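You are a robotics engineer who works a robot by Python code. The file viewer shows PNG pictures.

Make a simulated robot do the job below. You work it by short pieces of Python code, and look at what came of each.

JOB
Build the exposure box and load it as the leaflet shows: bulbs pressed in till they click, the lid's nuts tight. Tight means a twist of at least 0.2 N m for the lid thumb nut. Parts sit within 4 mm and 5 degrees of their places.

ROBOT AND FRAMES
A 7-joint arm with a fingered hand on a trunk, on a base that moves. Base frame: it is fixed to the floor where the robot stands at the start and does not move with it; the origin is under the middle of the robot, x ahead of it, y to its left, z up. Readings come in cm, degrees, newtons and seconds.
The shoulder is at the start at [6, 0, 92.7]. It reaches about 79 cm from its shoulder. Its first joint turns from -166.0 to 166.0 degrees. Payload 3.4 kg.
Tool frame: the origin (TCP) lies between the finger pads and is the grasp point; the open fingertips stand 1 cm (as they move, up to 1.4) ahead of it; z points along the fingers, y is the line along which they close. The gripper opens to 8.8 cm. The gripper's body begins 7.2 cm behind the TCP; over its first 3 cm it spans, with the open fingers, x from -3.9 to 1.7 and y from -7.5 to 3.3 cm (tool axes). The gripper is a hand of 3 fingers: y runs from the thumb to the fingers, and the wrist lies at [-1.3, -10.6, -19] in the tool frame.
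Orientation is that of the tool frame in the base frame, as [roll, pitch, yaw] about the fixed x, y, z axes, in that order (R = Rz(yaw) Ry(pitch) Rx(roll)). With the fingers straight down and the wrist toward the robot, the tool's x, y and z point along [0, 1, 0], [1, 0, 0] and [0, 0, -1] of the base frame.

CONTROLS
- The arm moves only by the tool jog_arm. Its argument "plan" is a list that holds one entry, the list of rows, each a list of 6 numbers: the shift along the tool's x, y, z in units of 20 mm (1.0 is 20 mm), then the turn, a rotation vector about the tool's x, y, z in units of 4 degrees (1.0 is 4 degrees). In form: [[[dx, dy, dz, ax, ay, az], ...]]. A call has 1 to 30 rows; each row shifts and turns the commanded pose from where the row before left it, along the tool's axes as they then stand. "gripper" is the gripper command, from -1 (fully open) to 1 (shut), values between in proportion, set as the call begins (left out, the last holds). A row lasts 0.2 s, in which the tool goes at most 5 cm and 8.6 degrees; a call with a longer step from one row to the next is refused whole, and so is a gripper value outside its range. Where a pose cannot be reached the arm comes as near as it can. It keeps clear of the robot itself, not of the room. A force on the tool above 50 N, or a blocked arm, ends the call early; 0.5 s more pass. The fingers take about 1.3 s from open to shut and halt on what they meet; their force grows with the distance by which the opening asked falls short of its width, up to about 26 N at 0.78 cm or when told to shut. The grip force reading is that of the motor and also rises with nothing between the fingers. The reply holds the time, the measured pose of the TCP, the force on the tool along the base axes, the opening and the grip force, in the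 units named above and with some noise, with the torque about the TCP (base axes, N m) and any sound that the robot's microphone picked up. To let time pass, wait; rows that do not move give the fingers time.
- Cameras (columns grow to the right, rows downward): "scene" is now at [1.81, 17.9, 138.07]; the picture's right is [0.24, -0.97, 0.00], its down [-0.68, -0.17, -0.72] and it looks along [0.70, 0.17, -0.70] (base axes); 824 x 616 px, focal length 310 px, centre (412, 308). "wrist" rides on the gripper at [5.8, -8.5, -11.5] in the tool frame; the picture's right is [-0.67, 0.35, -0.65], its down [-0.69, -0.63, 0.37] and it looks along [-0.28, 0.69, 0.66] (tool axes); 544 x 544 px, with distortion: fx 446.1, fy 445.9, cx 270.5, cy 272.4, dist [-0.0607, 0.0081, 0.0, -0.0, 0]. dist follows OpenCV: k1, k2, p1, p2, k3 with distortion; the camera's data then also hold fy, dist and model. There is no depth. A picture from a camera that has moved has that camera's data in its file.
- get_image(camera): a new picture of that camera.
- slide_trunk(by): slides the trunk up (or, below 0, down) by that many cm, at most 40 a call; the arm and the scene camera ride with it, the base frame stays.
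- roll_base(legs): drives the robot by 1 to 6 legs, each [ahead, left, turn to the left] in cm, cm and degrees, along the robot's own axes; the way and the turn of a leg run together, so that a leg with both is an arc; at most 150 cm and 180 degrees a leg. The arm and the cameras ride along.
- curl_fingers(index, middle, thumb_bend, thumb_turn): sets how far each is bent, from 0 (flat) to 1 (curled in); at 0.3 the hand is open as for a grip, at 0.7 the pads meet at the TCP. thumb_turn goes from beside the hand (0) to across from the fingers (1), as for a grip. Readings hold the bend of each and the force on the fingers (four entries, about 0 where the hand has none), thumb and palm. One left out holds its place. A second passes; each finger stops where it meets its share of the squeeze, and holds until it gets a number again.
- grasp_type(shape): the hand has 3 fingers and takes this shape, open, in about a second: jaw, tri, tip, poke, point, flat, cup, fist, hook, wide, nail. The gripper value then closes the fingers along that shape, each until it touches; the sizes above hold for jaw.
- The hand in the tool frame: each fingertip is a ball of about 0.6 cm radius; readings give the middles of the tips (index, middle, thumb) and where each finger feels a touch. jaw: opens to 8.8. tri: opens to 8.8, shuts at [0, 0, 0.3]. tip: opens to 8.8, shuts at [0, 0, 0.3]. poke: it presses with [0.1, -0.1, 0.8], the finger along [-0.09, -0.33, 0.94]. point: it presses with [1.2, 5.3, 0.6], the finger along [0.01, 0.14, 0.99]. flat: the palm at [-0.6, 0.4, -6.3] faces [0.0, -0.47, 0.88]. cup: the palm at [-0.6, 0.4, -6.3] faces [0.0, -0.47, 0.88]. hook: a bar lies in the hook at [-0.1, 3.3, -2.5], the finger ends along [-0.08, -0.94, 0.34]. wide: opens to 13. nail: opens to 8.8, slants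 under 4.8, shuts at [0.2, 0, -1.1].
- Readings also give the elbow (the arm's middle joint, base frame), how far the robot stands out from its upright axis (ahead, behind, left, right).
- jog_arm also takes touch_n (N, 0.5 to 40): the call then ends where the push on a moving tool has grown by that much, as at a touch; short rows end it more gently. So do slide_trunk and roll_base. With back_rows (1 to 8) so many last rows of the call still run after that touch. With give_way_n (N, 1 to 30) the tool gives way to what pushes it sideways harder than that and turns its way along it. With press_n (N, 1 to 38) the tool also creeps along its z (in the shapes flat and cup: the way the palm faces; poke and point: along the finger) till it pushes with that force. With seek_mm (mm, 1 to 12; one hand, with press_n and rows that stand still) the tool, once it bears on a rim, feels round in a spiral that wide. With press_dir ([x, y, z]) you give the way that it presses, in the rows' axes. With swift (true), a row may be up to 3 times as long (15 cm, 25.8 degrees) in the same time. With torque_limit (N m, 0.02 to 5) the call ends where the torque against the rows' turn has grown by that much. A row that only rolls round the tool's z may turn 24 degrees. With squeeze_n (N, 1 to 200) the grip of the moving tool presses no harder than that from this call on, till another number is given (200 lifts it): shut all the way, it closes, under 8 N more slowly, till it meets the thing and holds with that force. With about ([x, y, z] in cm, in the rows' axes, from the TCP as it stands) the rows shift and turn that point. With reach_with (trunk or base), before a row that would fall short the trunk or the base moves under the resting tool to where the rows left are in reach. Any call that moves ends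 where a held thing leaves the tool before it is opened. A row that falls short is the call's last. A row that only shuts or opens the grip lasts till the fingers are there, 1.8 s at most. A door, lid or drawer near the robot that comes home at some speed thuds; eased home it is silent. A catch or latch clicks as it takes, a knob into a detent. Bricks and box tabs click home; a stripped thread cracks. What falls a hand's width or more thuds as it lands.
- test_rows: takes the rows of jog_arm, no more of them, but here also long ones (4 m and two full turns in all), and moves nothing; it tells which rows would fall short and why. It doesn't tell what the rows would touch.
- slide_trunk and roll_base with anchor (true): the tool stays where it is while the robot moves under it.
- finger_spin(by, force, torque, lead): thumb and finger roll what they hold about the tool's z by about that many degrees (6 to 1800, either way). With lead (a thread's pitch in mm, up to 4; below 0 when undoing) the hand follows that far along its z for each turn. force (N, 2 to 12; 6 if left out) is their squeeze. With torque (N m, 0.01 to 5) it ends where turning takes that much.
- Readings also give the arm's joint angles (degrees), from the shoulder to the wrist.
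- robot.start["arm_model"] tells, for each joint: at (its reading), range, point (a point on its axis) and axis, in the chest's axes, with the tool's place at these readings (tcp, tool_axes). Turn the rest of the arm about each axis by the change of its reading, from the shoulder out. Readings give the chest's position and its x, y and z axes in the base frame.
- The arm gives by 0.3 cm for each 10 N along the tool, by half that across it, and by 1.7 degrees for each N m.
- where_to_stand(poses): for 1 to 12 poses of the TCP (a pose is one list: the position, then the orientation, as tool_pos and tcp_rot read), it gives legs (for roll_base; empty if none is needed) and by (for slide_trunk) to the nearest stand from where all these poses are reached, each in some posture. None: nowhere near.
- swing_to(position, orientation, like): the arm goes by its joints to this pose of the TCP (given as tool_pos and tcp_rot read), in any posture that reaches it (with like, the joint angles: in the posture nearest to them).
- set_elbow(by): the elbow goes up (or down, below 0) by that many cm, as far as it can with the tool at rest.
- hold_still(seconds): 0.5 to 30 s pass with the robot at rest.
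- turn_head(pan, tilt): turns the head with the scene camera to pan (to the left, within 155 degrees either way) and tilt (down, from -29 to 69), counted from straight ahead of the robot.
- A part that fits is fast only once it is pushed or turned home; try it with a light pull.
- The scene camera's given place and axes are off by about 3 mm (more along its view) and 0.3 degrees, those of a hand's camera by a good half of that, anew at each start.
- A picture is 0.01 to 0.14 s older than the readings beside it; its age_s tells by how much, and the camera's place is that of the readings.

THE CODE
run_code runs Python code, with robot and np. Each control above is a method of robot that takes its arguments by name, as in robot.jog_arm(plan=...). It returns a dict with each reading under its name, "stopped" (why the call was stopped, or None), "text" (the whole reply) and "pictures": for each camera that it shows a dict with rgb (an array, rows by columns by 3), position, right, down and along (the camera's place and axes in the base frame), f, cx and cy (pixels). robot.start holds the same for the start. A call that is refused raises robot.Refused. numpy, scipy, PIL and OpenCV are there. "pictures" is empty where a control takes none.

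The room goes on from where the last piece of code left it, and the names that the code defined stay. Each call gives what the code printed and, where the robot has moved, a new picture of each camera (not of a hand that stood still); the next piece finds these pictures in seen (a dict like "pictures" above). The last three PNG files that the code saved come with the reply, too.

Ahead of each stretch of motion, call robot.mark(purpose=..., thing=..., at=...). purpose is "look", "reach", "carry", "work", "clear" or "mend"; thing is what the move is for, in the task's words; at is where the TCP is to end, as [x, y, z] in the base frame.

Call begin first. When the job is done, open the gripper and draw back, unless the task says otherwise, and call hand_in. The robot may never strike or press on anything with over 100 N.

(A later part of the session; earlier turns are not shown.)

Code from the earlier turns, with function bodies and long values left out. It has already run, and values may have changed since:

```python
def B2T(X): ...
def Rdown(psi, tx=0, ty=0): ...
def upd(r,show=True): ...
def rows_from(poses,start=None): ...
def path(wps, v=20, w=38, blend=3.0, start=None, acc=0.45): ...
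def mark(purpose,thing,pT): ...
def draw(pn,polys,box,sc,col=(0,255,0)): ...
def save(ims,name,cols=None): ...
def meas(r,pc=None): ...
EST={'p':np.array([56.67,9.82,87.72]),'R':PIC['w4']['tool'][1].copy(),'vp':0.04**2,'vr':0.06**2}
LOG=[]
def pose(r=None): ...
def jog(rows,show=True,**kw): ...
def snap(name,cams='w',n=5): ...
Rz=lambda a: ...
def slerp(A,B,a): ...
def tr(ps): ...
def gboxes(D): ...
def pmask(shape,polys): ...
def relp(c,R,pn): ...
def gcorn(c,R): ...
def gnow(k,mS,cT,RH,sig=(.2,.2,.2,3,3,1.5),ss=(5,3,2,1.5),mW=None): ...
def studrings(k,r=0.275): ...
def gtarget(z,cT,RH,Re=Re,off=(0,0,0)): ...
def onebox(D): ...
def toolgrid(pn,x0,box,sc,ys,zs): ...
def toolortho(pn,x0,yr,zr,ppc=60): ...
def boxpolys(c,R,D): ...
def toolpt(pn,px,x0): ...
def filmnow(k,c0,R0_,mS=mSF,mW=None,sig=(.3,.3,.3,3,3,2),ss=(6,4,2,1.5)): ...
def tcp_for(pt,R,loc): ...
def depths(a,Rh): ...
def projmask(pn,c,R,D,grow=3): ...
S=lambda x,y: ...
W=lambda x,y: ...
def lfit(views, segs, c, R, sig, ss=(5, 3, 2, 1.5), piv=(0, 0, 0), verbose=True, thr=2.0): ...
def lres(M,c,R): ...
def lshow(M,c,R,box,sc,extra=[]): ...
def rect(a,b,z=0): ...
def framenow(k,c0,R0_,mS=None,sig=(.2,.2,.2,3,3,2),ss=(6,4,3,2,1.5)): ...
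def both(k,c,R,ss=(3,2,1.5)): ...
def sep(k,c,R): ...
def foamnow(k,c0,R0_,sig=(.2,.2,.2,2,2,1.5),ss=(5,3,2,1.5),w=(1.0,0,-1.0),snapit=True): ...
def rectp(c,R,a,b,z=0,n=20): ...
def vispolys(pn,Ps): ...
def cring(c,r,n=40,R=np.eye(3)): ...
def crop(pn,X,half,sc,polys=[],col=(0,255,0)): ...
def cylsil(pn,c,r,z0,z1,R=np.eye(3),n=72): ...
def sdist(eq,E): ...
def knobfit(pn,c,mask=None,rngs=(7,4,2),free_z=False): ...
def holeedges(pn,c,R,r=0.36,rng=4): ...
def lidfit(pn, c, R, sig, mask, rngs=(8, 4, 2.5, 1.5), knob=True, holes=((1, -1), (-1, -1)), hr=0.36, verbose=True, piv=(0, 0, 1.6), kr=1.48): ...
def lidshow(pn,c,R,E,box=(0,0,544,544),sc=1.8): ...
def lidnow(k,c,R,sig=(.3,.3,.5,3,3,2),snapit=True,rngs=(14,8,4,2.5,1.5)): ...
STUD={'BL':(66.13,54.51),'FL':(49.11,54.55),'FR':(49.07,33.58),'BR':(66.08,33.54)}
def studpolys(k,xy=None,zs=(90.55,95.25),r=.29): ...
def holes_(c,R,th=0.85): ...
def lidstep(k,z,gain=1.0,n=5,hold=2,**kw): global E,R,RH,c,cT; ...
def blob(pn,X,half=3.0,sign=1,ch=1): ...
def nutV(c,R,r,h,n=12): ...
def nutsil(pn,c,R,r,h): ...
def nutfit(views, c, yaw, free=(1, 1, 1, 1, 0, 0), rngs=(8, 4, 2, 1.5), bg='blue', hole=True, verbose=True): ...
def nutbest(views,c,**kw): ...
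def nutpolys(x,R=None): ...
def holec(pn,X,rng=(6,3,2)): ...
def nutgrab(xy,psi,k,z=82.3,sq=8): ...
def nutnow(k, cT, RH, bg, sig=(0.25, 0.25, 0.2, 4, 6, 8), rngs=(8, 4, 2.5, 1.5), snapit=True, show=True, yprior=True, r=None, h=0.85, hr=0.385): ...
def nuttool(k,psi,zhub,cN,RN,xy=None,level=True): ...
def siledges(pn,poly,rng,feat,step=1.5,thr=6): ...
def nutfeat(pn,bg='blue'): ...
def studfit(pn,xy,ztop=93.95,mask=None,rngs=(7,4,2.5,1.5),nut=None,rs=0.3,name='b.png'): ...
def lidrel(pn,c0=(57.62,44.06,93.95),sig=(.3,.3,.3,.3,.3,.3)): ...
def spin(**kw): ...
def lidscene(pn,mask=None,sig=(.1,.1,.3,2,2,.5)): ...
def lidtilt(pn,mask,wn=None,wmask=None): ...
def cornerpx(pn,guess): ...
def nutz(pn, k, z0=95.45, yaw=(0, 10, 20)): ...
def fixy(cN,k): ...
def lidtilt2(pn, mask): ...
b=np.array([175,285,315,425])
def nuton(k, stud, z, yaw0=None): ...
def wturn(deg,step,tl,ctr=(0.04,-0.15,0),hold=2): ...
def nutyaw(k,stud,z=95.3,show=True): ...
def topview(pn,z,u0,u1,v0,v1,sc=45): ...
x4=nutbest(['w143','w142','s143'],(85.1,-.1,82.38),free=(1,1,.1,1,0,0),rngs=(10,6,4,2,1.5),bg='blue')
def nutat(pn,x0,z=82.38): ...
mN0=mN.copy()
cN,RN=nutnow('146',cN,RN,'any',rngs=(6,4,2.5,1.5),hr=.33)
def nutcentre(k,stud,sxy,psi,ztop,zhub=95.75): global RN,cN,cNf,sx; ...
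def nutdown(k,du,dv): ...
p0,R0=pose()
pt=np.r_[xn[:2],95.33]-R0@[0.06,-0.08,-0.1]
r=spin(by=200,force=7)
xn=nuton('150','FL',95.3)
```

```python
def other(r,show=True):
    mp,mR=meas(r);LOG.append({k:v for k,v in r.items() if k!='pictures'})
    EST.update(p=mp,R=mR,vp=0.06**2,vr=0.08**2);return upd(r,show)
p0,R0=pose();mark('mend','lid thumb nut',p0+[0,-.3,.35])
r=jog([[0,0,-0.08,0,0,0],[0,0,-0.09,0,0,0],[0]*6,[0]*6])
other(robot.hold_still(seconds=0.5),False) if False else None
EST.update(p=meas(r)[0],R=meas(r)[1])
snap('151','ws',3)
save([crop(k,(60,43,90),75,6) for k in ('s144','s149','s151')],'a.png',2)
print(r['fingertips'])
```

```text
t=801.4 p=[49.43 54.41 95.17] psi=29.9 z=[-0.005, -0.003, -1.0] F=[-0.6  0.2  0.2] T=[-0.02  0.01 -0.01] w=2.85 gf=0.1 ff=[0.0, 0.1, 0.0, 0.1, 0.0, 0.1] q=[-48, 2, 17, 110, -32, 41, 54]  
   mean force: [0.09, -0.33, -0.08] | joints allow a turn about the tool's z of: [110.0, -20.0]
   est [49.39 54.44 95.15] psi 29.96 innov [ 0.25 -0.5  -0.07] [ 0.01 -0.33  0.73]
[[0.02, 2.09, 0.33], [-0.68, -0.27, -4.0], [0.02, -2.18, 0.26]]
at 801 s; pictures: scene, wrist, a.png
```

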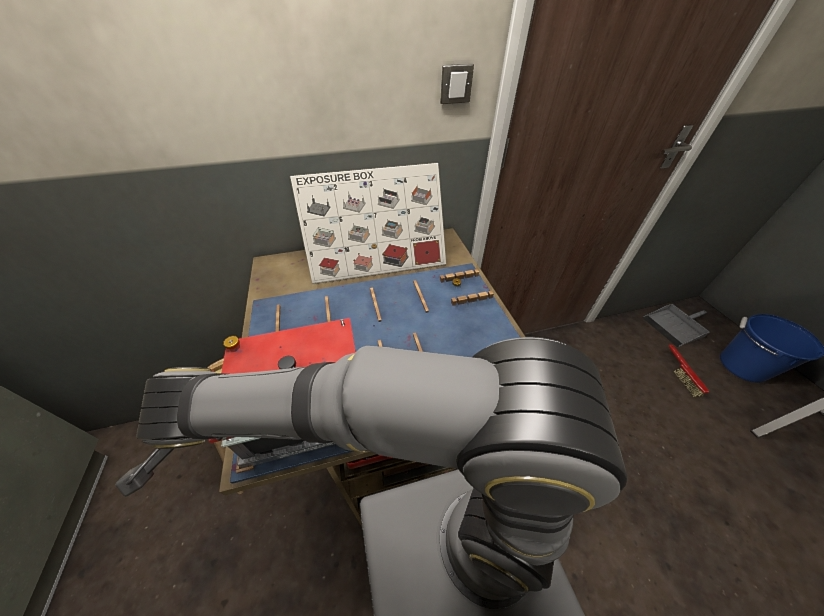

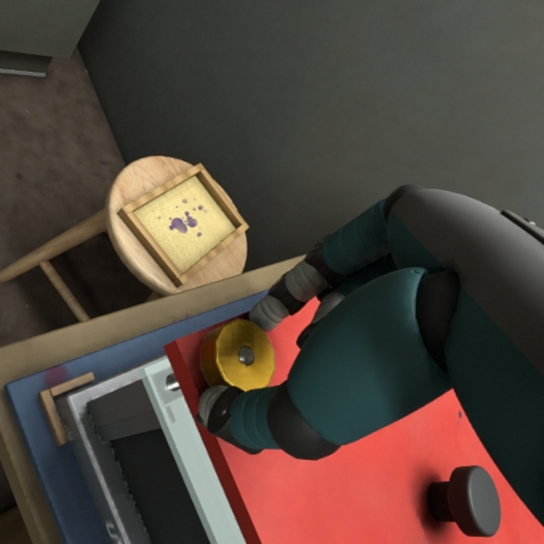

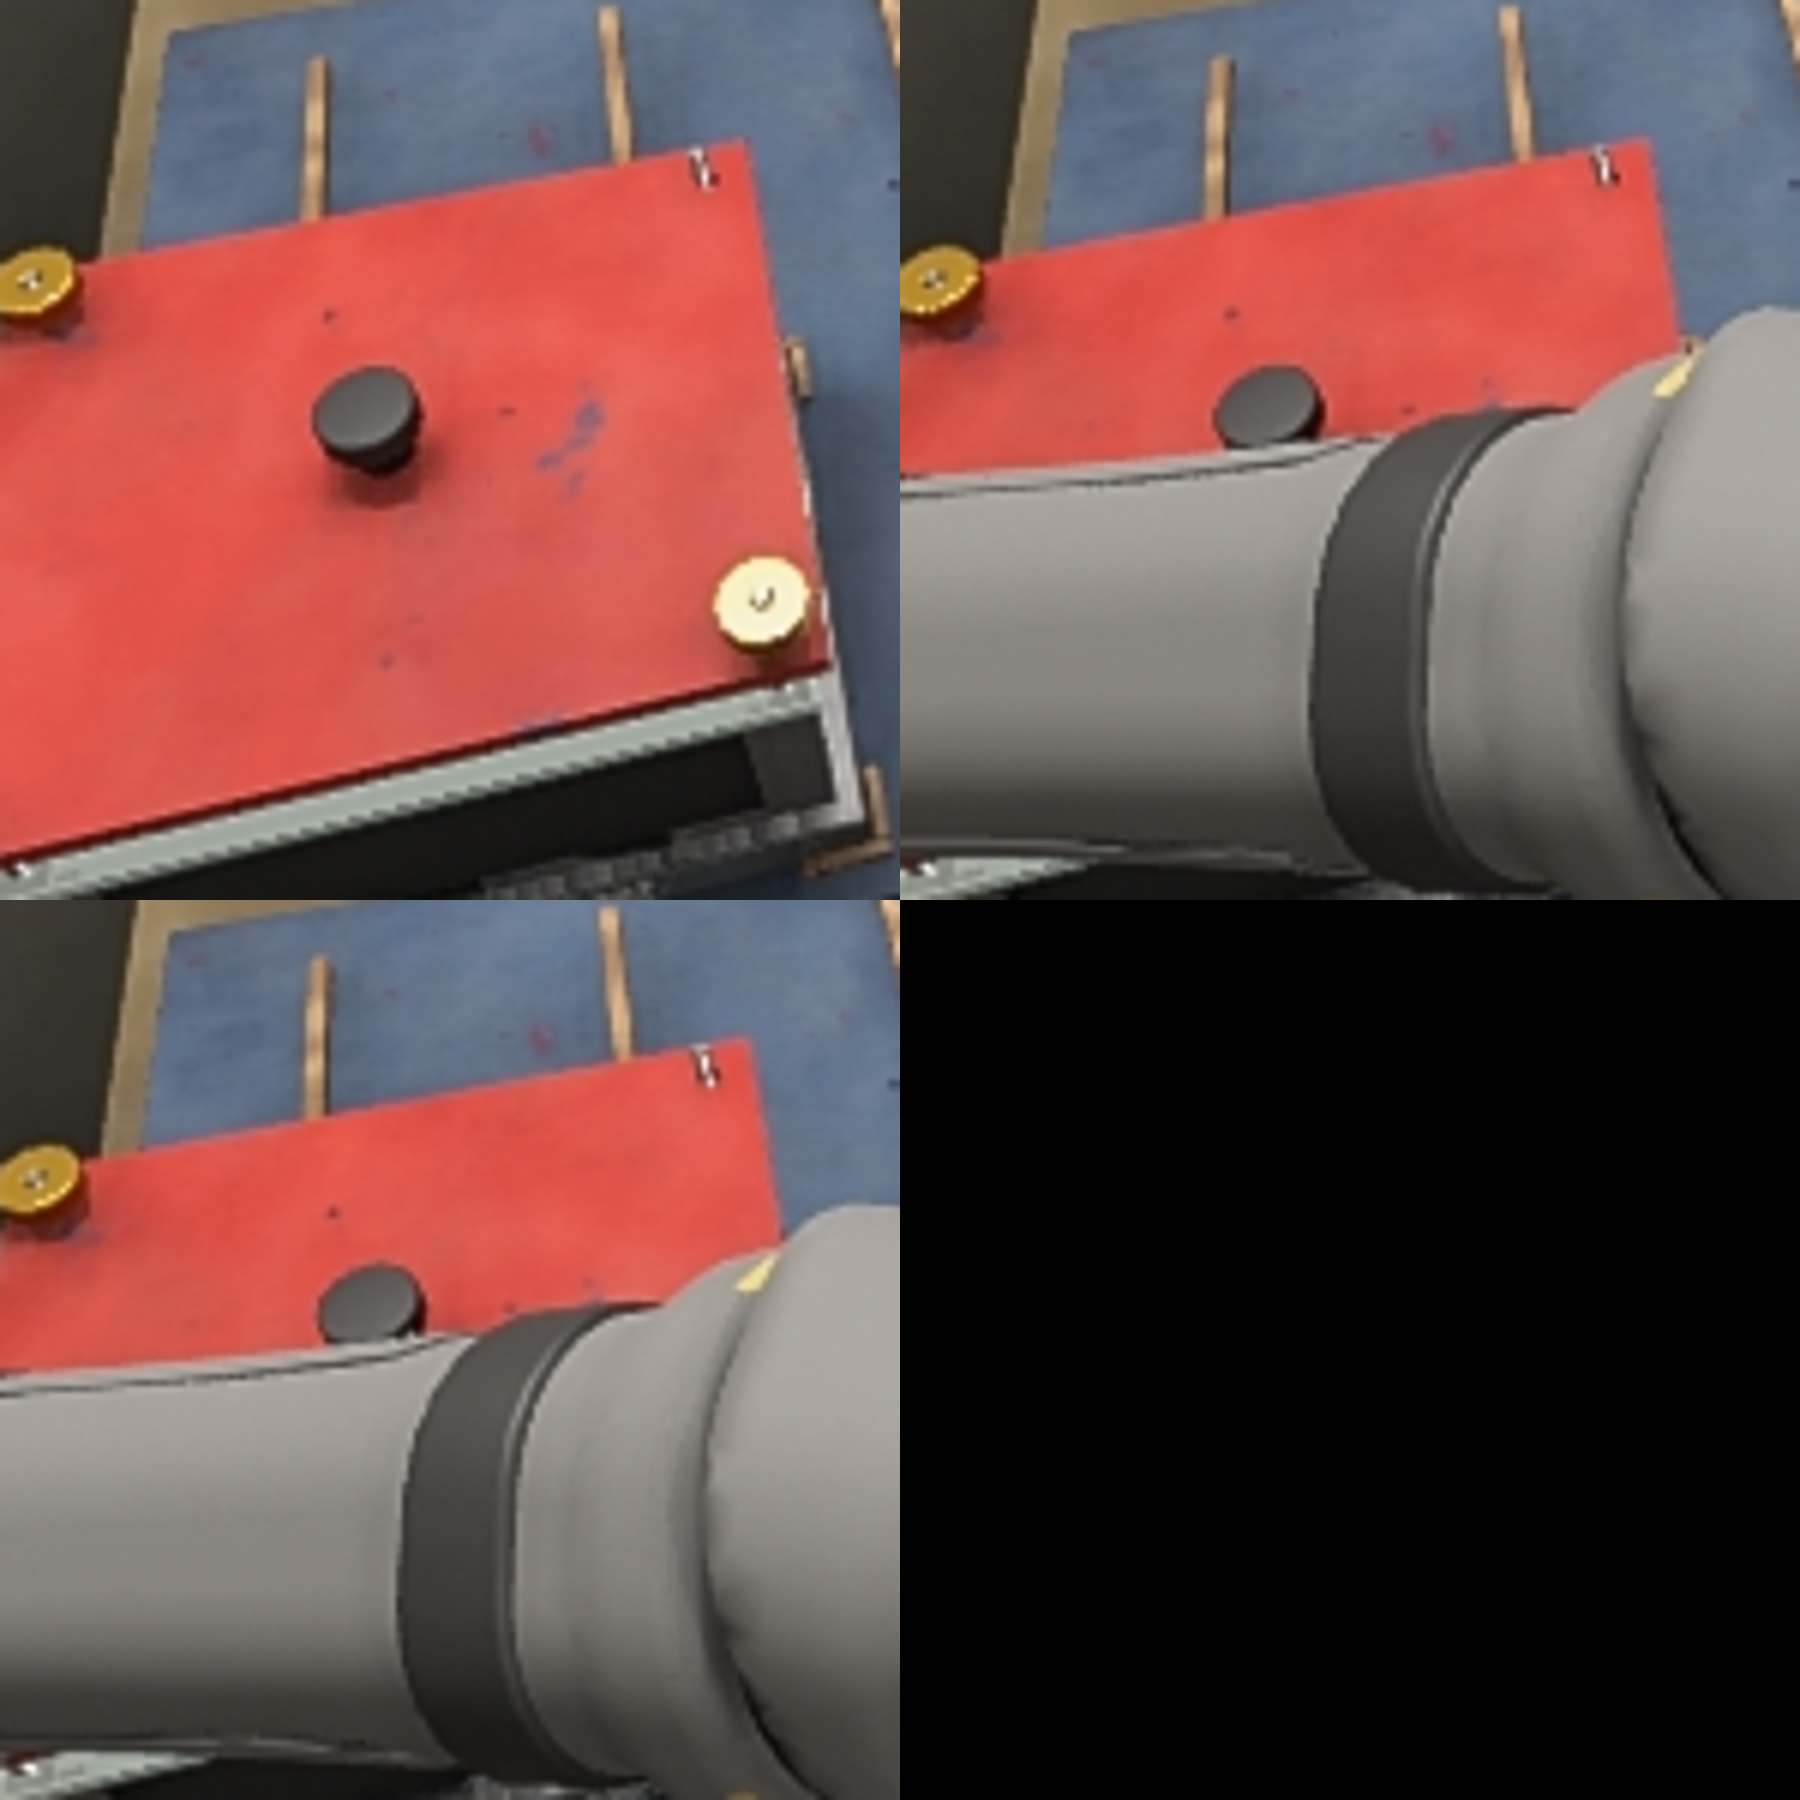

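```python
xn=nuton('151','FL',95.3);p0,R0=pose();ct=R0.T@(np.r_[xn[:2],95.3]-p0);print(ct)
print(tr([(p0,Rdown(a,0,0)) for a in (10,-10,-30,-45)]))
mark('work','lid thumb nut',p0)
r=jog([[0]*6]*3,gripper=1,squeeze_n=24);print(r['fingertips'])
snap('152','ws',2)
ft=np.array(r['fingertips']);ctr=(float(ct[0]),float((ft[0,1]+ft[2,1])/2),0)
r=wturn(72,3,0.27,ctr)
print(r['stopped'])
snap('153','ws',2)
o=[nutyaw(k,'FL') for k in ('151','152','153')]
save([i for _,i in o],'a.png')
```

```text
nut [49.06 54.44 16.04] 0.46 in tool [ 0.17 -0.28 -0.15]
[ 0.17 -0.28 -0.15]
every row is in reach
t=802.7 p=[49.34 54.51 95.12] psi=30.1 z=[-0.006, -0.004, -1.0] F=[-1.   0.3  0. ] T=[0.02 0.01 0.06] w=1.73 gf=23.8 ff=[21.8, 0.0, 0.1, 0.0, 22.6, 0.0] q=[-48, 2, 17, 110, -32, 40, 54]  
   mean force: [-0.51, -0.18, 0.12] | touch: [[0.06, 1.03, 0.27], -, [0.03, -1.4, 0.18]] | joints allow a turn about the tool's z of: [110.0, -20.0]
   est [49.37 54.44 95.15] psi 30.06 innov [-0.03 -0.    0.01] [ 0.06 -0.05 -0.2 ]
[[-0.03, 1.31, 0.35], [-0.69, -0.31, -4.47], [-0.12, -1.79, 0.22]]
t=809.1 p=[49.77 53.42 95.19] psi=-37.0 z=[0.006, -0.015, -1.0] F=[ 4.  -7.7 -0.1] T=[-0.04  0.01  0.01] w=0.20 gf=24.3 ff=[21.6, 0.0, 0.0, 0.1, 0.0, 0.0] q=[-60, 24, 14, 82, -40, 90, 117] 
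   STOP: stopped in row 24: the held thing left the tool; the commanded pose is now the measured one 
   touch: [[0.1, 0.31, 0.13], -, -] | joints allow a turn about the tool's z of: [40.0, -90.0] | stopped in row 24: the held thing left the tool; the commanded pose is now the measured one
   est [49.84 53.34 95.2 ] psi -36.96 innov [ 0.47 -1.09  0.05] [-0.92 -0.11 -4.98]
   turned 67.0 torque [-0.04, 0.0, 0.01] tips [[0.18, 0.11, 0.15], [-0.61, -0.19, -4.84], [-0.37, 0.66, -0.37]] None
stopped in row 24: the held thing left the tool; the commanded pose is now the measured one
nut [49.06 54.44 16.04] 0.46 in tool [ 0.17 -0.28 -0.15]
nut [49.1  54.37 19.83] 0.46 in tool [ 0.08 -0.27 -0.15]
nut [49.33 54.72  4.99] 0.4 in tool [ 0.79 -1.24 -0.12]
at 809 s; pictures: scene, wrist, a.png
```

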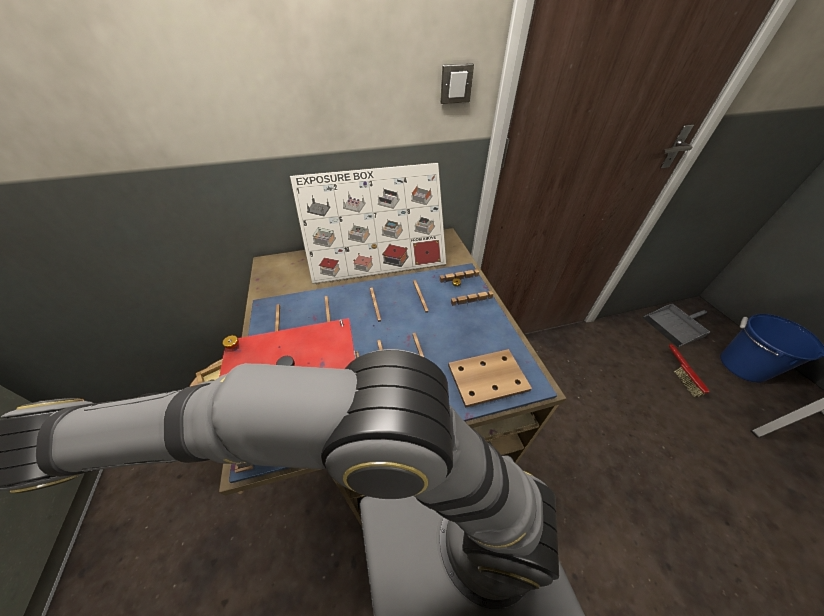

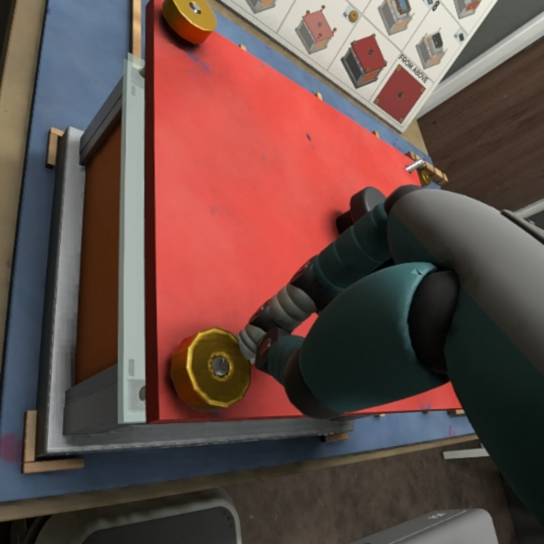

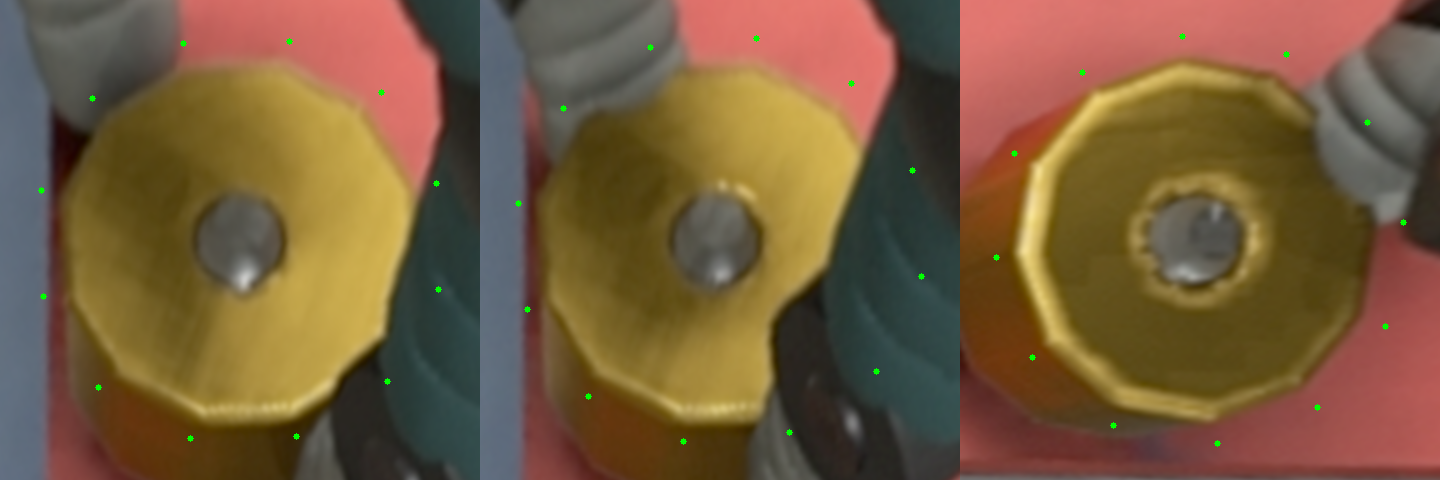

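```python
p0,R0=pose();F=B2T(np.array(r['contact_force'],float));d=F/np.linalg.norm(F);d[2]=0;print(F)
mark('mend','lid thumb nut',p0+d*.6+[0,0,1.8])
r=jog(rows_from([(p0+d*.3,R0),(p0+d*.6+[0,0,.1],R0),(p0+d*.7+[0,0,.7],R0),(p0+d*.7+[0,0,1.4],R0),(p0+d*.7+[0,0,1.8],R0)]))
r=jog([[0]*6]*2,gripper=0.08)
EST.update(p=meas(r)[0],R=meas(r)[1])
snap('154','ws',3);print(r['fingertips'])
o=nutyaw('154','FL');save([o[1]],'a.png')
save([crop(k,(60,43,90),75,6) for k in ('s144','s154')],'b.png',2)
```

```text
[ 4.03 -7.72 -0.1 ]
t=810.6 p=[49.9  53.06 96.9 ] psi=-36.6 z=[0.001, -0.01, -1.0] F=[ 1.1  0.1 -0.3] T=[ 0.01  0.02 -0.01] w=0.00 gf=23.9 ff=[0.0, 0.1, 0.0, 0.1, 0.1, 0.0] q=[-60, 23, 14, 82, -40, 92, 114]  
   joints allow a turn about the tool's z of: [40.0, -220.0]
   est [49.86 53.07 96.93] psi -36.55 innov [-0.3   0.35 -0.08] [ 0.31  0.14 -0.41]
t=811.9 p=[49.89 53.05 96.9 ] psi=-36.6 z=[0.003, -0.011, -1.0] F=[ 1.  -0.1 -0.3] T=[0.03 0.   0.02] w=3.97 gf=0.0 ff=[0.1, 0.0, 0.0, 0.0, 0.0, 0.1] q=[-60, 23, 14, 82, -40, 92, 114]  
   mean force: [0.11, -0.09, 0.15] | joints allow a turn about the tool's z of: [40.0, -220.0]
   est [49.86 53.06 96.93] psi -36.55 innov [ 0.   -0.01  0.01] [-0.06 -0.01 -0.  ]
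[[0.0, 2.56, 0.37], [-0.72, -0.27, -4.08], [-0.01, -2.7, 0.33]]
nut [49.26 54.72  5.8 ] 0.5 in tool [ 0.99 -1.49  1.61]
at 812 s; pictures: scene, wrist, a.png, b.png
```

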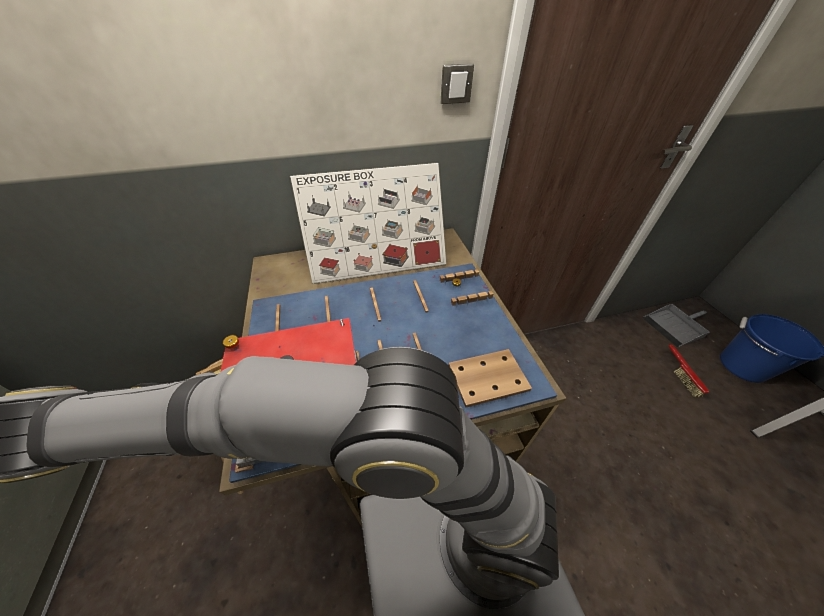

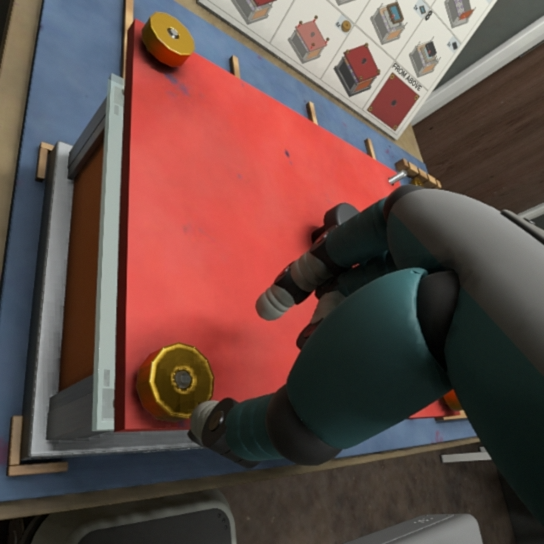

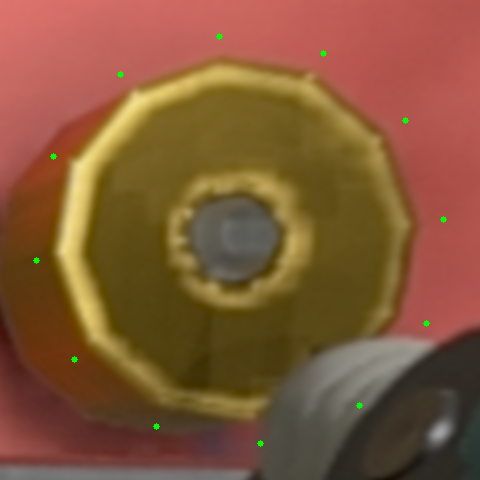

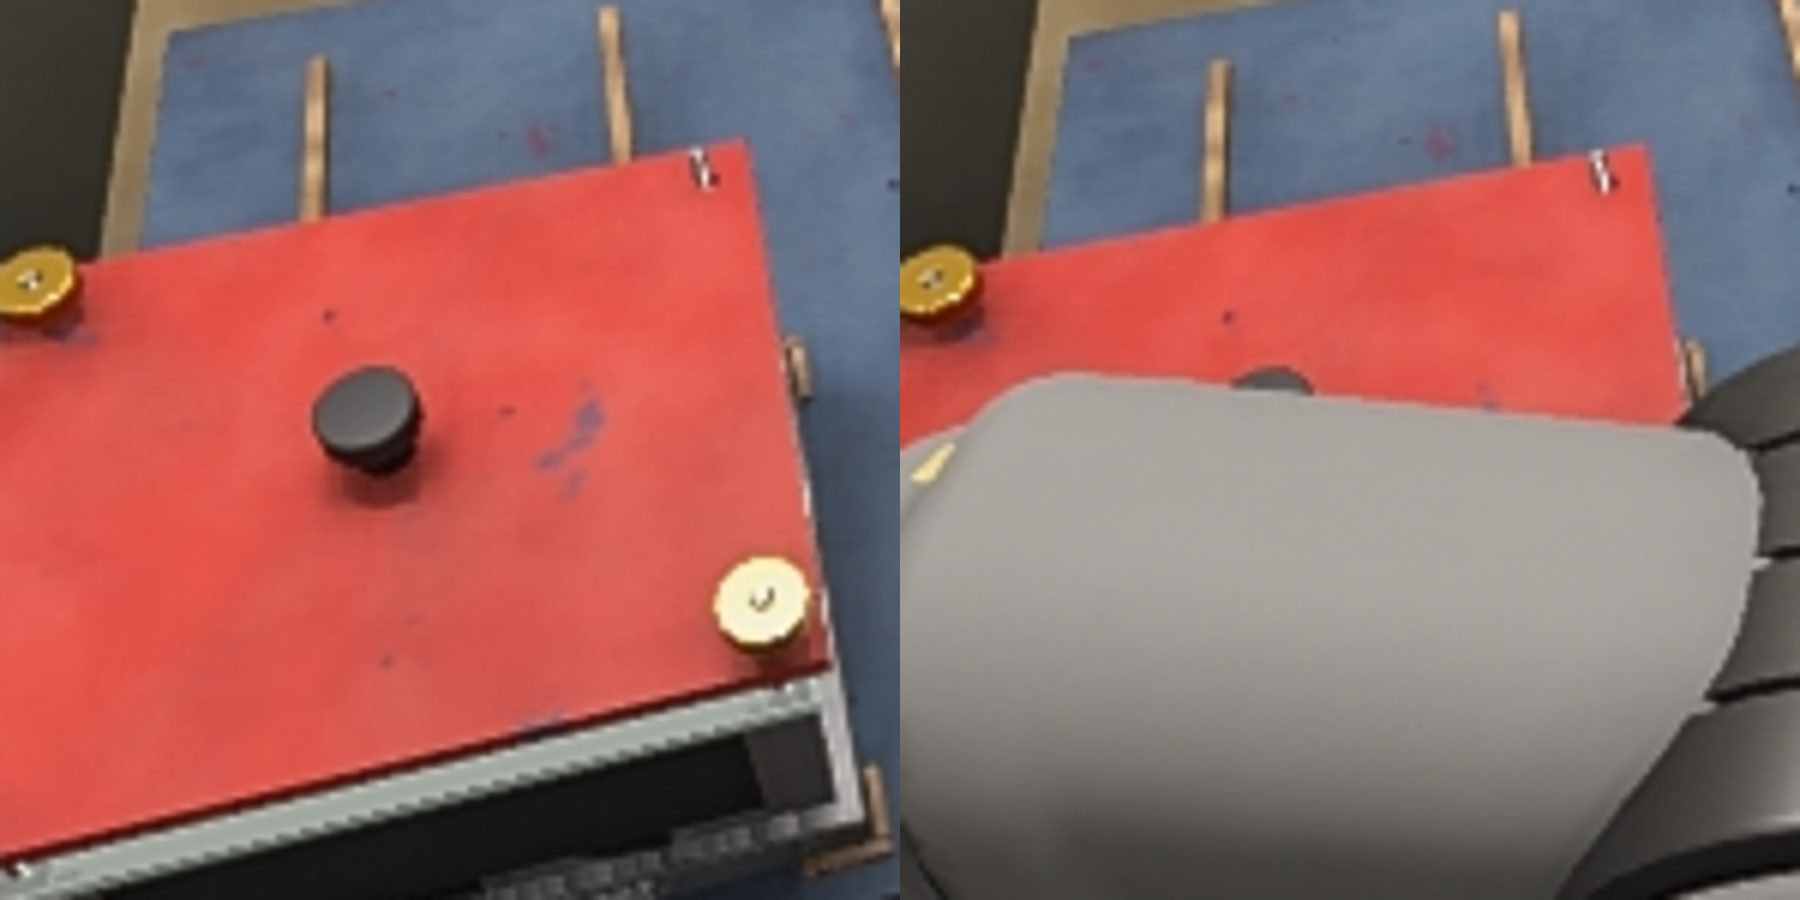

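```python
mN=mN0.copy()
p0,R0=pose();Rg=Rdown(-78,0,0);ph=np.array([85.15,-0.1,85.0])-Rg@[0.05,-0.1,0]
wps=[(np.array([51,50.5,99.8]),Rdown(-38,0,0)),(np.array([63,31,99.8]),Rdown(-52,0,0)),(np.array([77,10,94]),Rdown(-70,0,0)),(ph+[-.5,.5,3],Rg),(ph,Rg)]
ps=path(wps,22,38,3,acc=.6);print(len(ps),tr(ps),tr(ps[3::3]+[(ph,Rg),(ph-[0,0,2.8],Rg)]))
mark('reach','lid thumb nut',ph)
r=jog(rows_from(ps)+[[0]*6]*2,gripper=0.13)
snap('155','ws',3)
xa=nutat('w155',x4)
save([crop('w155',xa[:3],50,8,nutpolys(xa))],'a.png');print(r['fingertips'])
save([crop(k,(57,44,90),85,5.5) for k in ('s144','s155')],'b.png',2)
```

```text
19 every row is in reach every row is in reach
t=817.1 p=[85.38  0.13 85.21] psi=-77.8 z=[-0.002, 0.003, -1.0] F=[ 0.6 -0.8  0.2] T=[-0.03 -0.    0.01] w=3.92 gf=0.0 ff=[0.0, 0.1, 0.0, 0.0, 0.0, 0.0] q=[3, 66, -14, 32, -23, 71, 76]  
   mean force: [0.17, -0.05, -0.16] | joints allow a turn about the tool's z of: [0.0, -110.0]
   est [85.32  0.1  85.11] psi -77.82 innov [0.2  0.31 0.11] [ 0.11 -0.17 -0.18]
['w155'] [85.06 -0.15 82.19 22.    1.3   0.88] 0.223
   at z [85.11 -0.02 82.38]
[[0.04, 2.53, 0.37], [-0.72, -0.27, -4.08], [0.03, -2.61, 0.27]]
at 817 s; pictures: scene, wrist, a.png, b.png
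```

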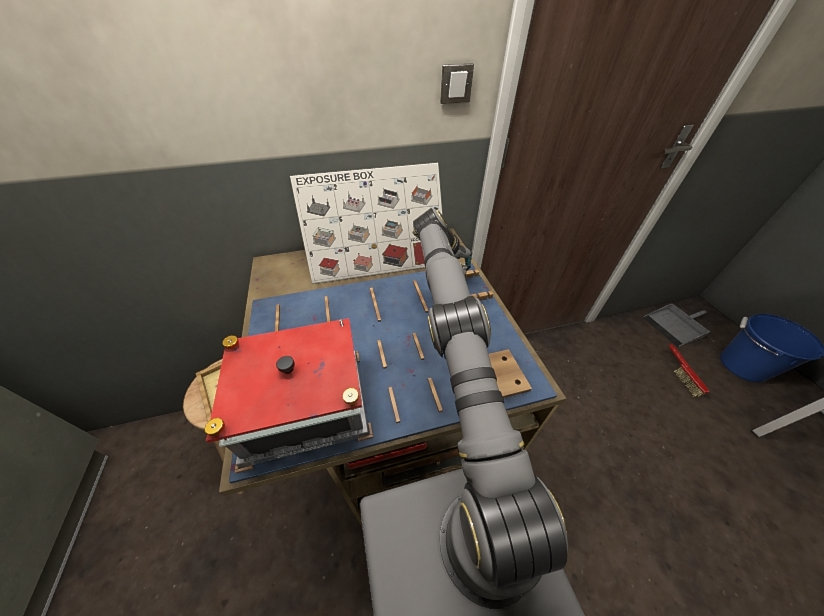

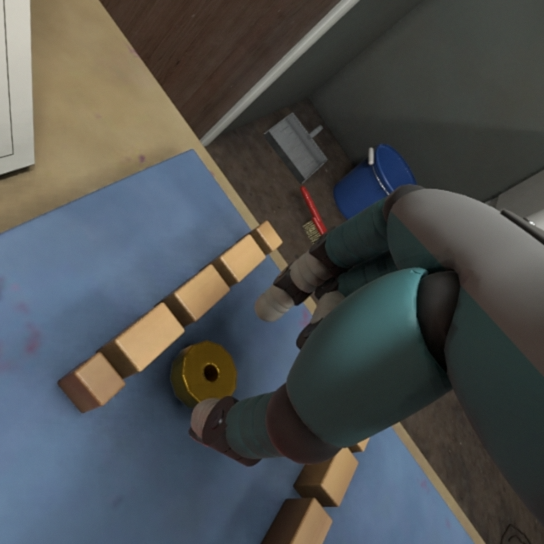

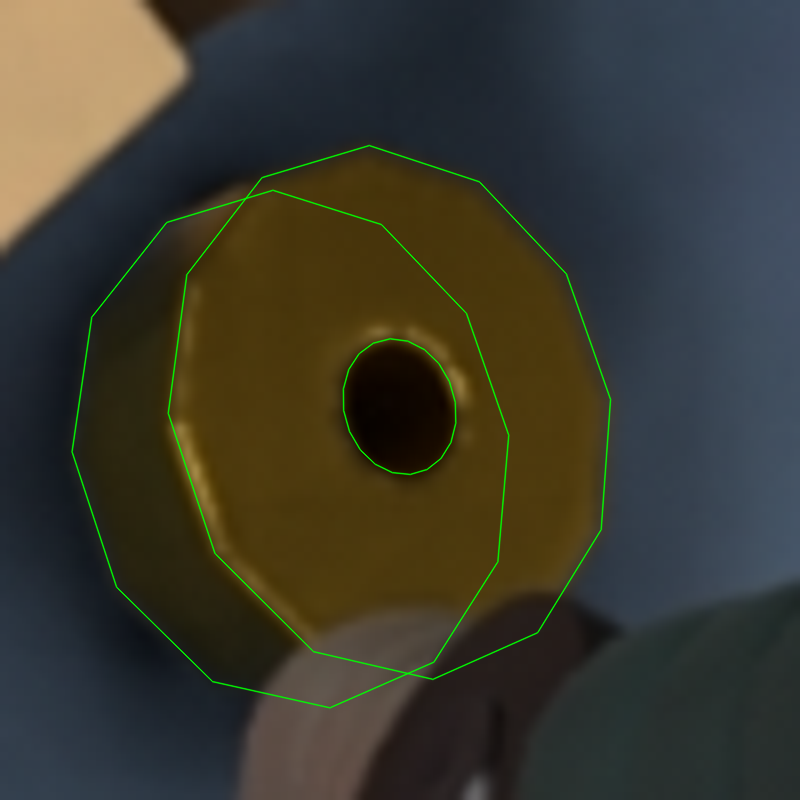

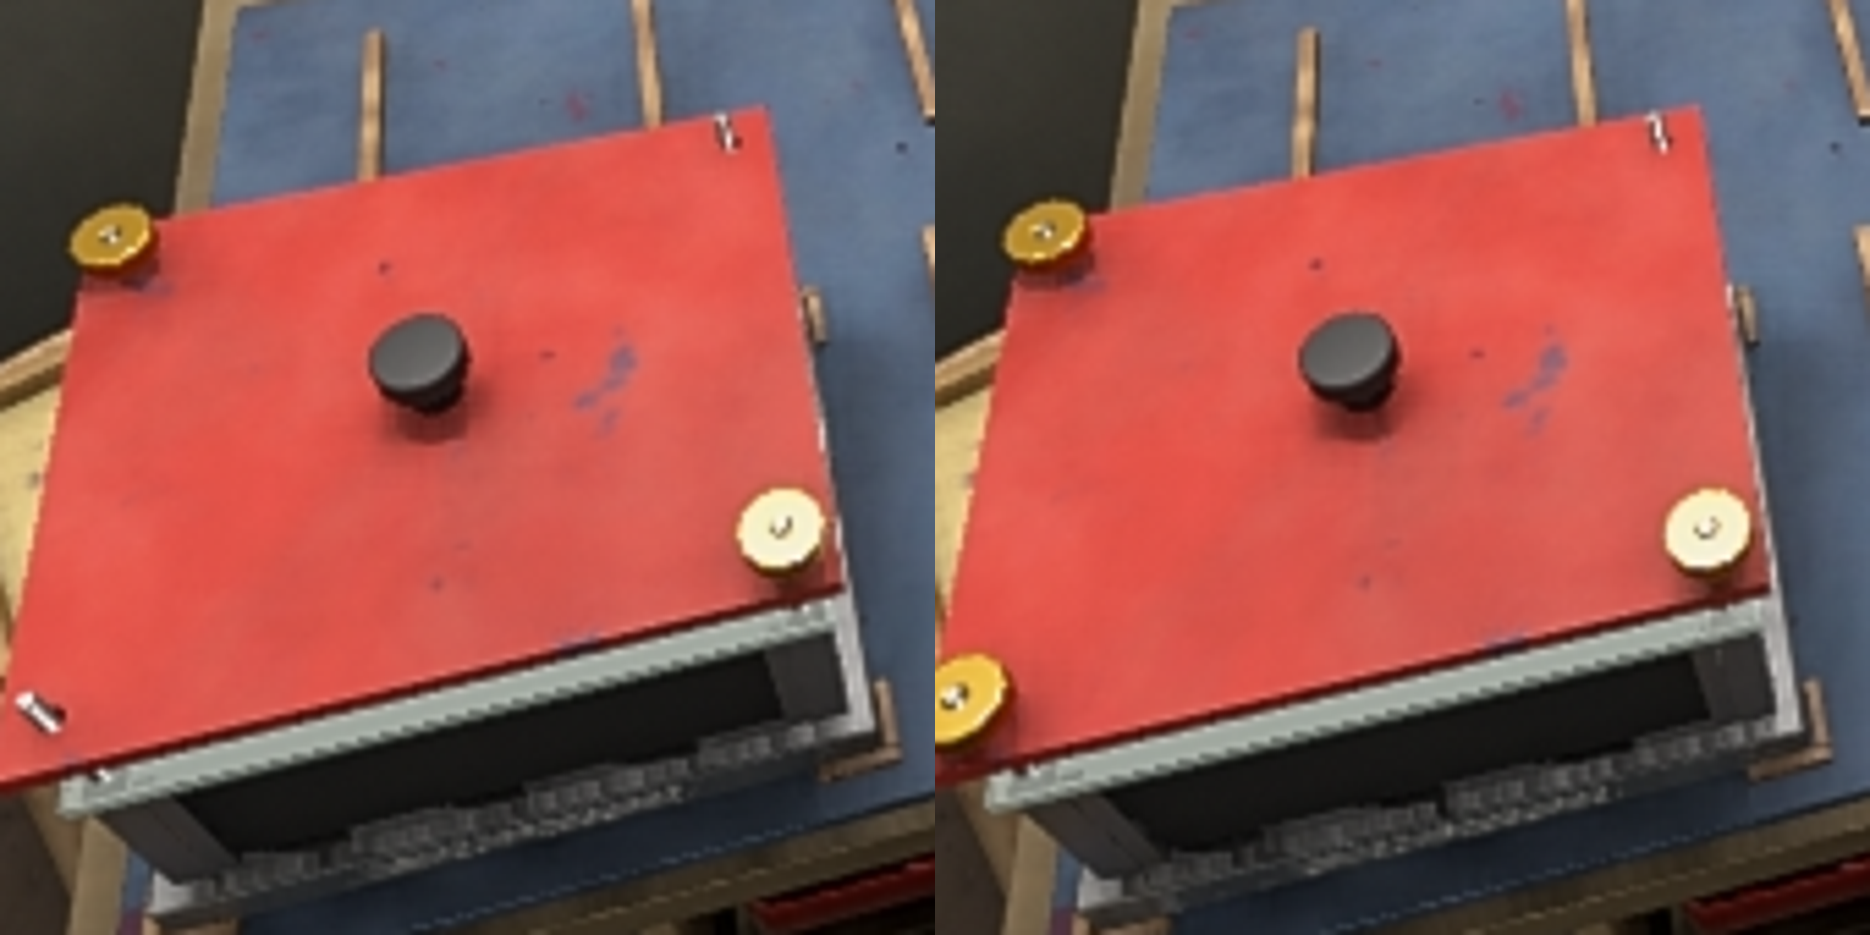

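```python
Rg=Rdown(-79,0,0);pg=np.array([85.10,-0.03,84.15])-Rg@[0.07,-0.08,0]
mark('reach','lid thumb nut',pg-[0,0,1.85])
p0,R0=pose();r=jog(rows_from([((p0+pg)/2,slerp(R0,Rg,.5)),(pg,Rg)]))
snap('156','ws',2);xa=nutat('w156',x4);p,Rt=pose();print('in tool',Rt.T@(xa[:3]-p))
if np.linalg.norm((Rt.T@(xa[:3]-p))[:2]-[0.07,-0.08])<0.3:
    pg=np.r_[xa[:2],82.3]-Rg@[0.07,-0.08,0]
    r=jog(rows_from([(np.r_[pg[:2],z],Rg) for z in (83.7,83.1,82.6,82.3)]),touch_n=2.5)
    if not r['stopped']:
        r=jog([[0]*6]*3,gripper=1,squeeze_n=8);print(r['fingertips'])
        cN,RN=nutnow('157',np.array([.08,-.12,-.12]),Rg.T@Rz(25),'any',rngs=(8,5,3,2,1.5),hr=.34)
```

```text
t=817.9 p=[84.96 -0.11 84.24] psi=-78.9 z=[0.004, -0.001, -1.0] F=[ 0.7 -0.8 -1. ] T=[-0.01 -0.02 -0.01] w=3.92 gf=0.2 ff=[0.0, 0.0, 0.0, 0.1, 0.0, 0.1] q=[2, 65, -14, 36, -24, 69, 78]  
   joints allow a turn about the tool's z of: [0.0, -110.0]
   est [85.05 -0.13 84.2 ] psi -78.90 innov [ 0.   -0.01  0.09] [-0.11  0.19 -0.2 ]
['w156'] [85.04 -0.08 82.2  21.77  1.3   0.88] 0.283
   at z [85.09  0.04 82.38]
in tool [ 0.07 -0.16  1.82]
t=819.2 p=[85.   -0.14 82.27] psi=-78.9 z=[0.004, -0.001, -1.0] F=[0.6 0.9 0.4] T=[0.01 0.02 0.01] w=3.92 gf=0.1 ff=[0.0, 0.0, 0.0, 0.0, 0.0, 0.0] q=[2, 66, -15, 38, -24, 66, 80]  
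   joints allow a turn about the tool's z of: [0.0, -110.0]
   est [85.02 -0.09 82.28] psi -78.95 innov [-0.05 -0.12 -0.06] [-0.14  0.22 -0.14]
t=821.0 p=[85.05  0.   82.13] psi=-78.9 z=[0.004, -0.001, -1.0] F=[-0.   0.3  0.1] T=[0.02 0.   0.02] w=2.08 gf=7.6 ff=[7.2, 0.0, 0.1, 0.1, 7.2, 0.1] q=[2, 66, -15, 38, -24, 66, 80]  
   mean force: [-0.01, 0.07, 0.21] | touch: [[0.01, 1.3, 0.26], -, [0.04, -1.12, 0.19]] | joints allow a turn about the tool's z of: [0.0, -110.0]
   est [85.02 -0.08 82.25] psi -78.92 innov [ 0.01  0.03 -0.12] [-0.05  0.04 -0.12]
[[0.0, 1.74, 0.29], [-0.64, -0.35, -4.61], [0.01, -1.47, 0.18]]
nut in hand top [ 0.13  0.05 -0.27] axis [-0.003, 0.028, -1.0] ym 0.14 [(127, 0.13, 0.18), (40, -0.14, 0.14), (61, -0.17, 0.2)] sd [0.02 0.04 0.05 0.74 0.74 1.35] 
   world top [85.16 -0.1  82.51] axis [0.001, -0.027, 1.0] hub [85.16 -0.07 81.16]
at 821 s; pictures: scene, wrist, a.png
```

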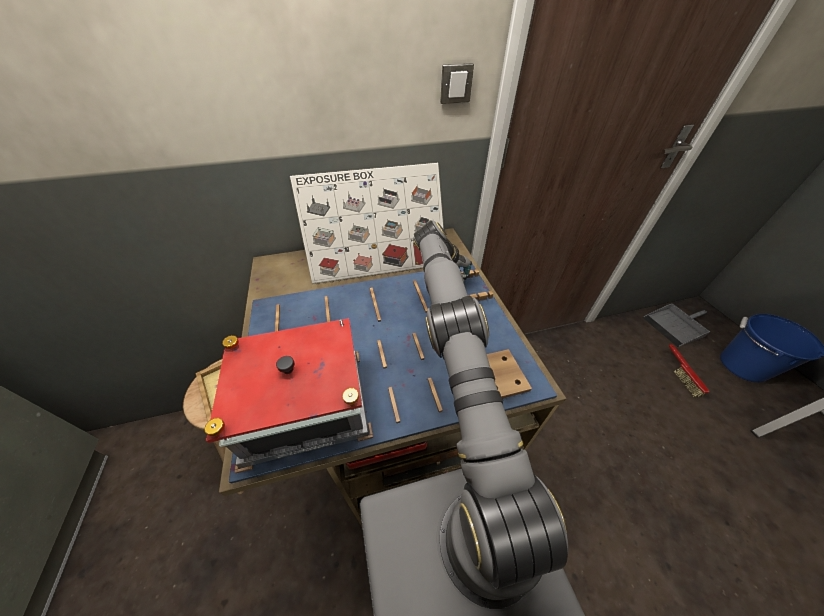

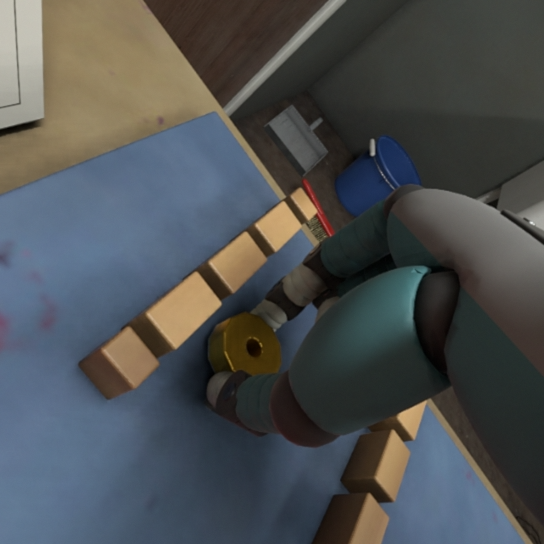

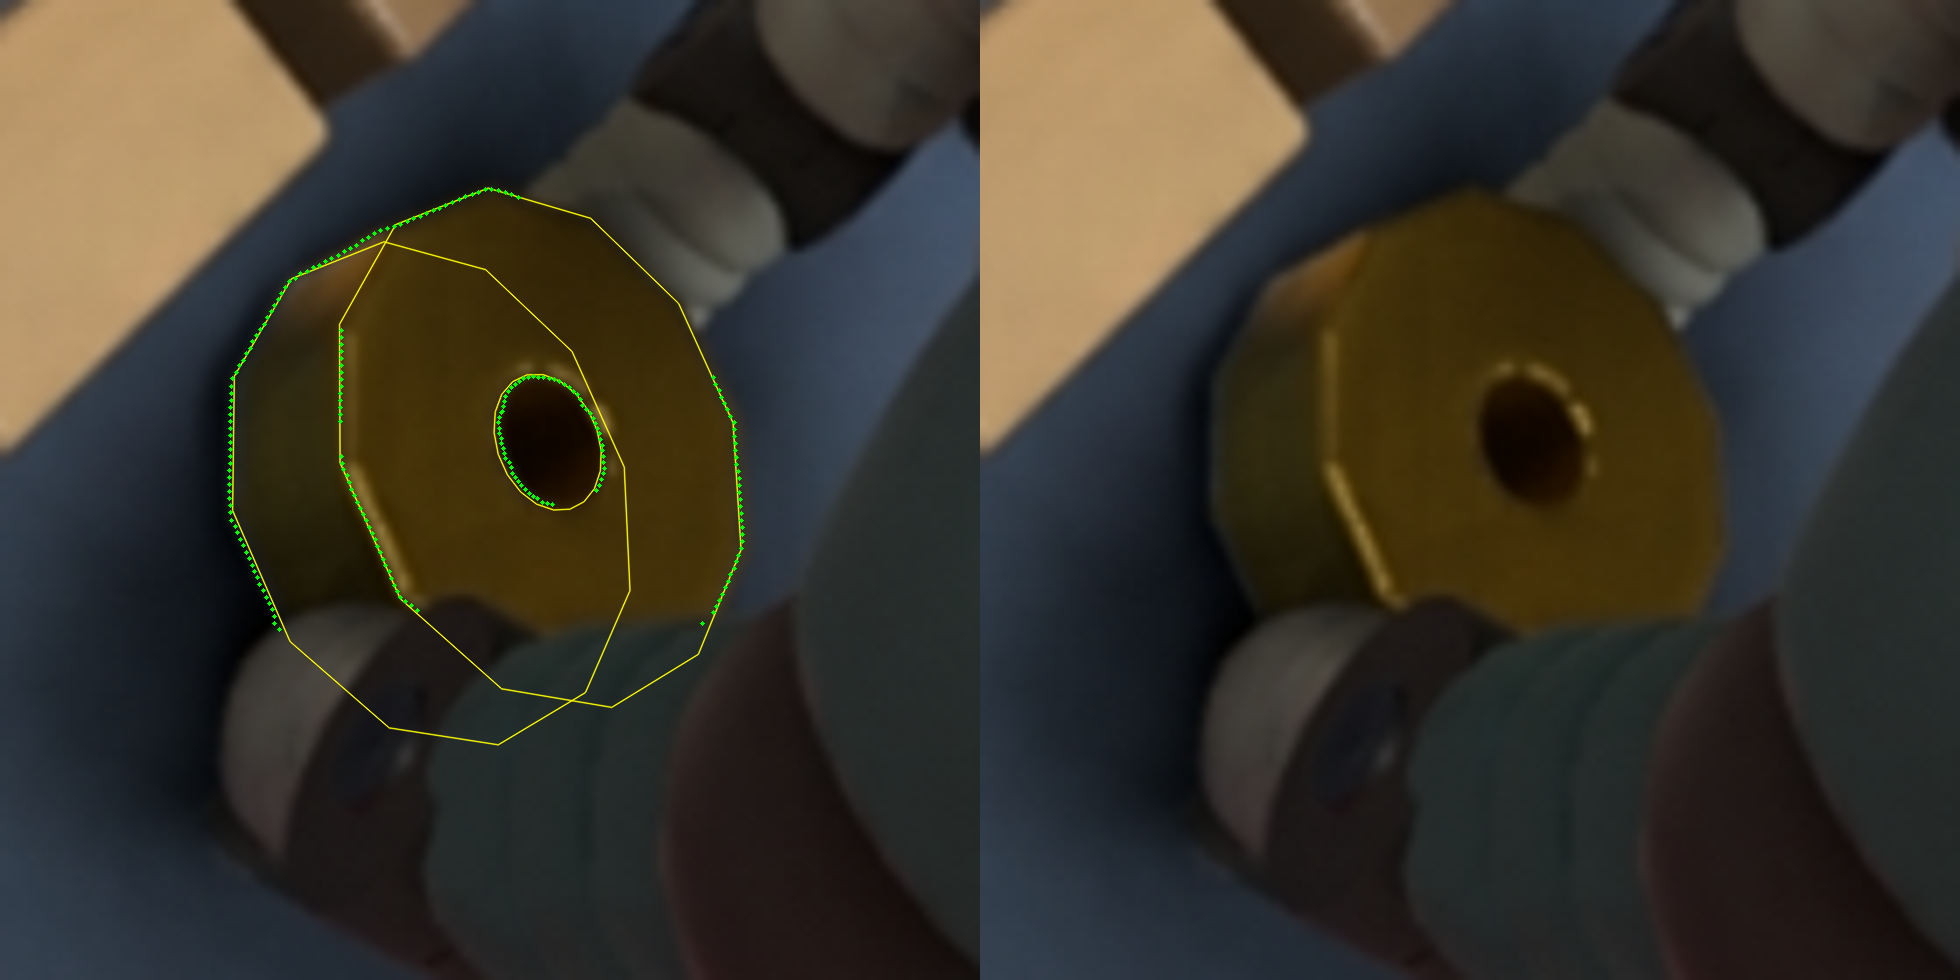

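```python
mN=np.maximum(mN0,np.roll(mN0,-6,0))
cN=fixy(cN,'157');print(cN)
pt,Rt2=nuttool('BR',20,96.6,cN,RN,level=False);p0,R0=pose()
wps=[(p0+[-.15,0,3.0],R0),(np.array([77,12,94]),Rdown(-45,0,0)),(np.array([pt[0]+1.3,pt[1]-2.7,99.6]),Rdown(16,0,0)),(pt,Rt2)]
ps=path(wps,18,38,3,acc=.7);print(len(ps),tr(ps))
mark('carry','lid thumb nut',pt)
r=jog(rows_from(ps)+[[0]*6]*2)
cN,RN=nutnow('158',cN,RN,'any',rngs=(6,4,2.5,1.5),hr=.33);cNf=fixy(cN,'158')
p,Rt=pose();print('top',p+Rt@cNf);sx=studfit('w158',STUD['BR'],ztop=93.98,nut=(p+Rt@cN,Rt@RN))
```

```text
[ 0.08  0.13 -0.16]
19 every row is in reach
t=825.3 p=[66.06 33.54 97.63] psi=19.9 z=[-0.0, -0.004, -1.0] F=[0.2 0.3 0.1] T=[ 0.04 -0.01  0.  ] w=2.06 gf=7.8 ff=[7.1, 0.0, 0.0, 0.1, 7.1, 0.0] q=[-16, -3, 4, 111, -1, 35, 1]  
   mean force: [-0.38, 0.21, -0.26] | touch: [[-0.04, 1.35, 0.27], -, [0.01, -1.13, 0.19]] | joints allow a turn about the tool's z of: [130.0, -130.0]
   est [66.07 33.47 97.68] psi 19.90 innov [ 0.05  0.04 -0.14] [ 0.14 -0.25  0.11]
nut in hand top [ 0.12  0.07 -0.27] axis [0.006, 0.025, -1.0] ym 0.06 [(112, 0.04, 0.09), (45, -0.01, 0.08), (67, -0.02, 0.08)] sd [0.02 0.04 0.05 0.81 0.67 1.25] 
   world top [66.09 33.61 97.94] axis [0.022, 0.019, 1.0] hub [66.07 33.58 96.59]
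top [66.09 33.61 97.95]
stud [66.09 33.54  0.3 ] 31 27
at 825 s; pictures: scene, wrist, a.png, b.png
```

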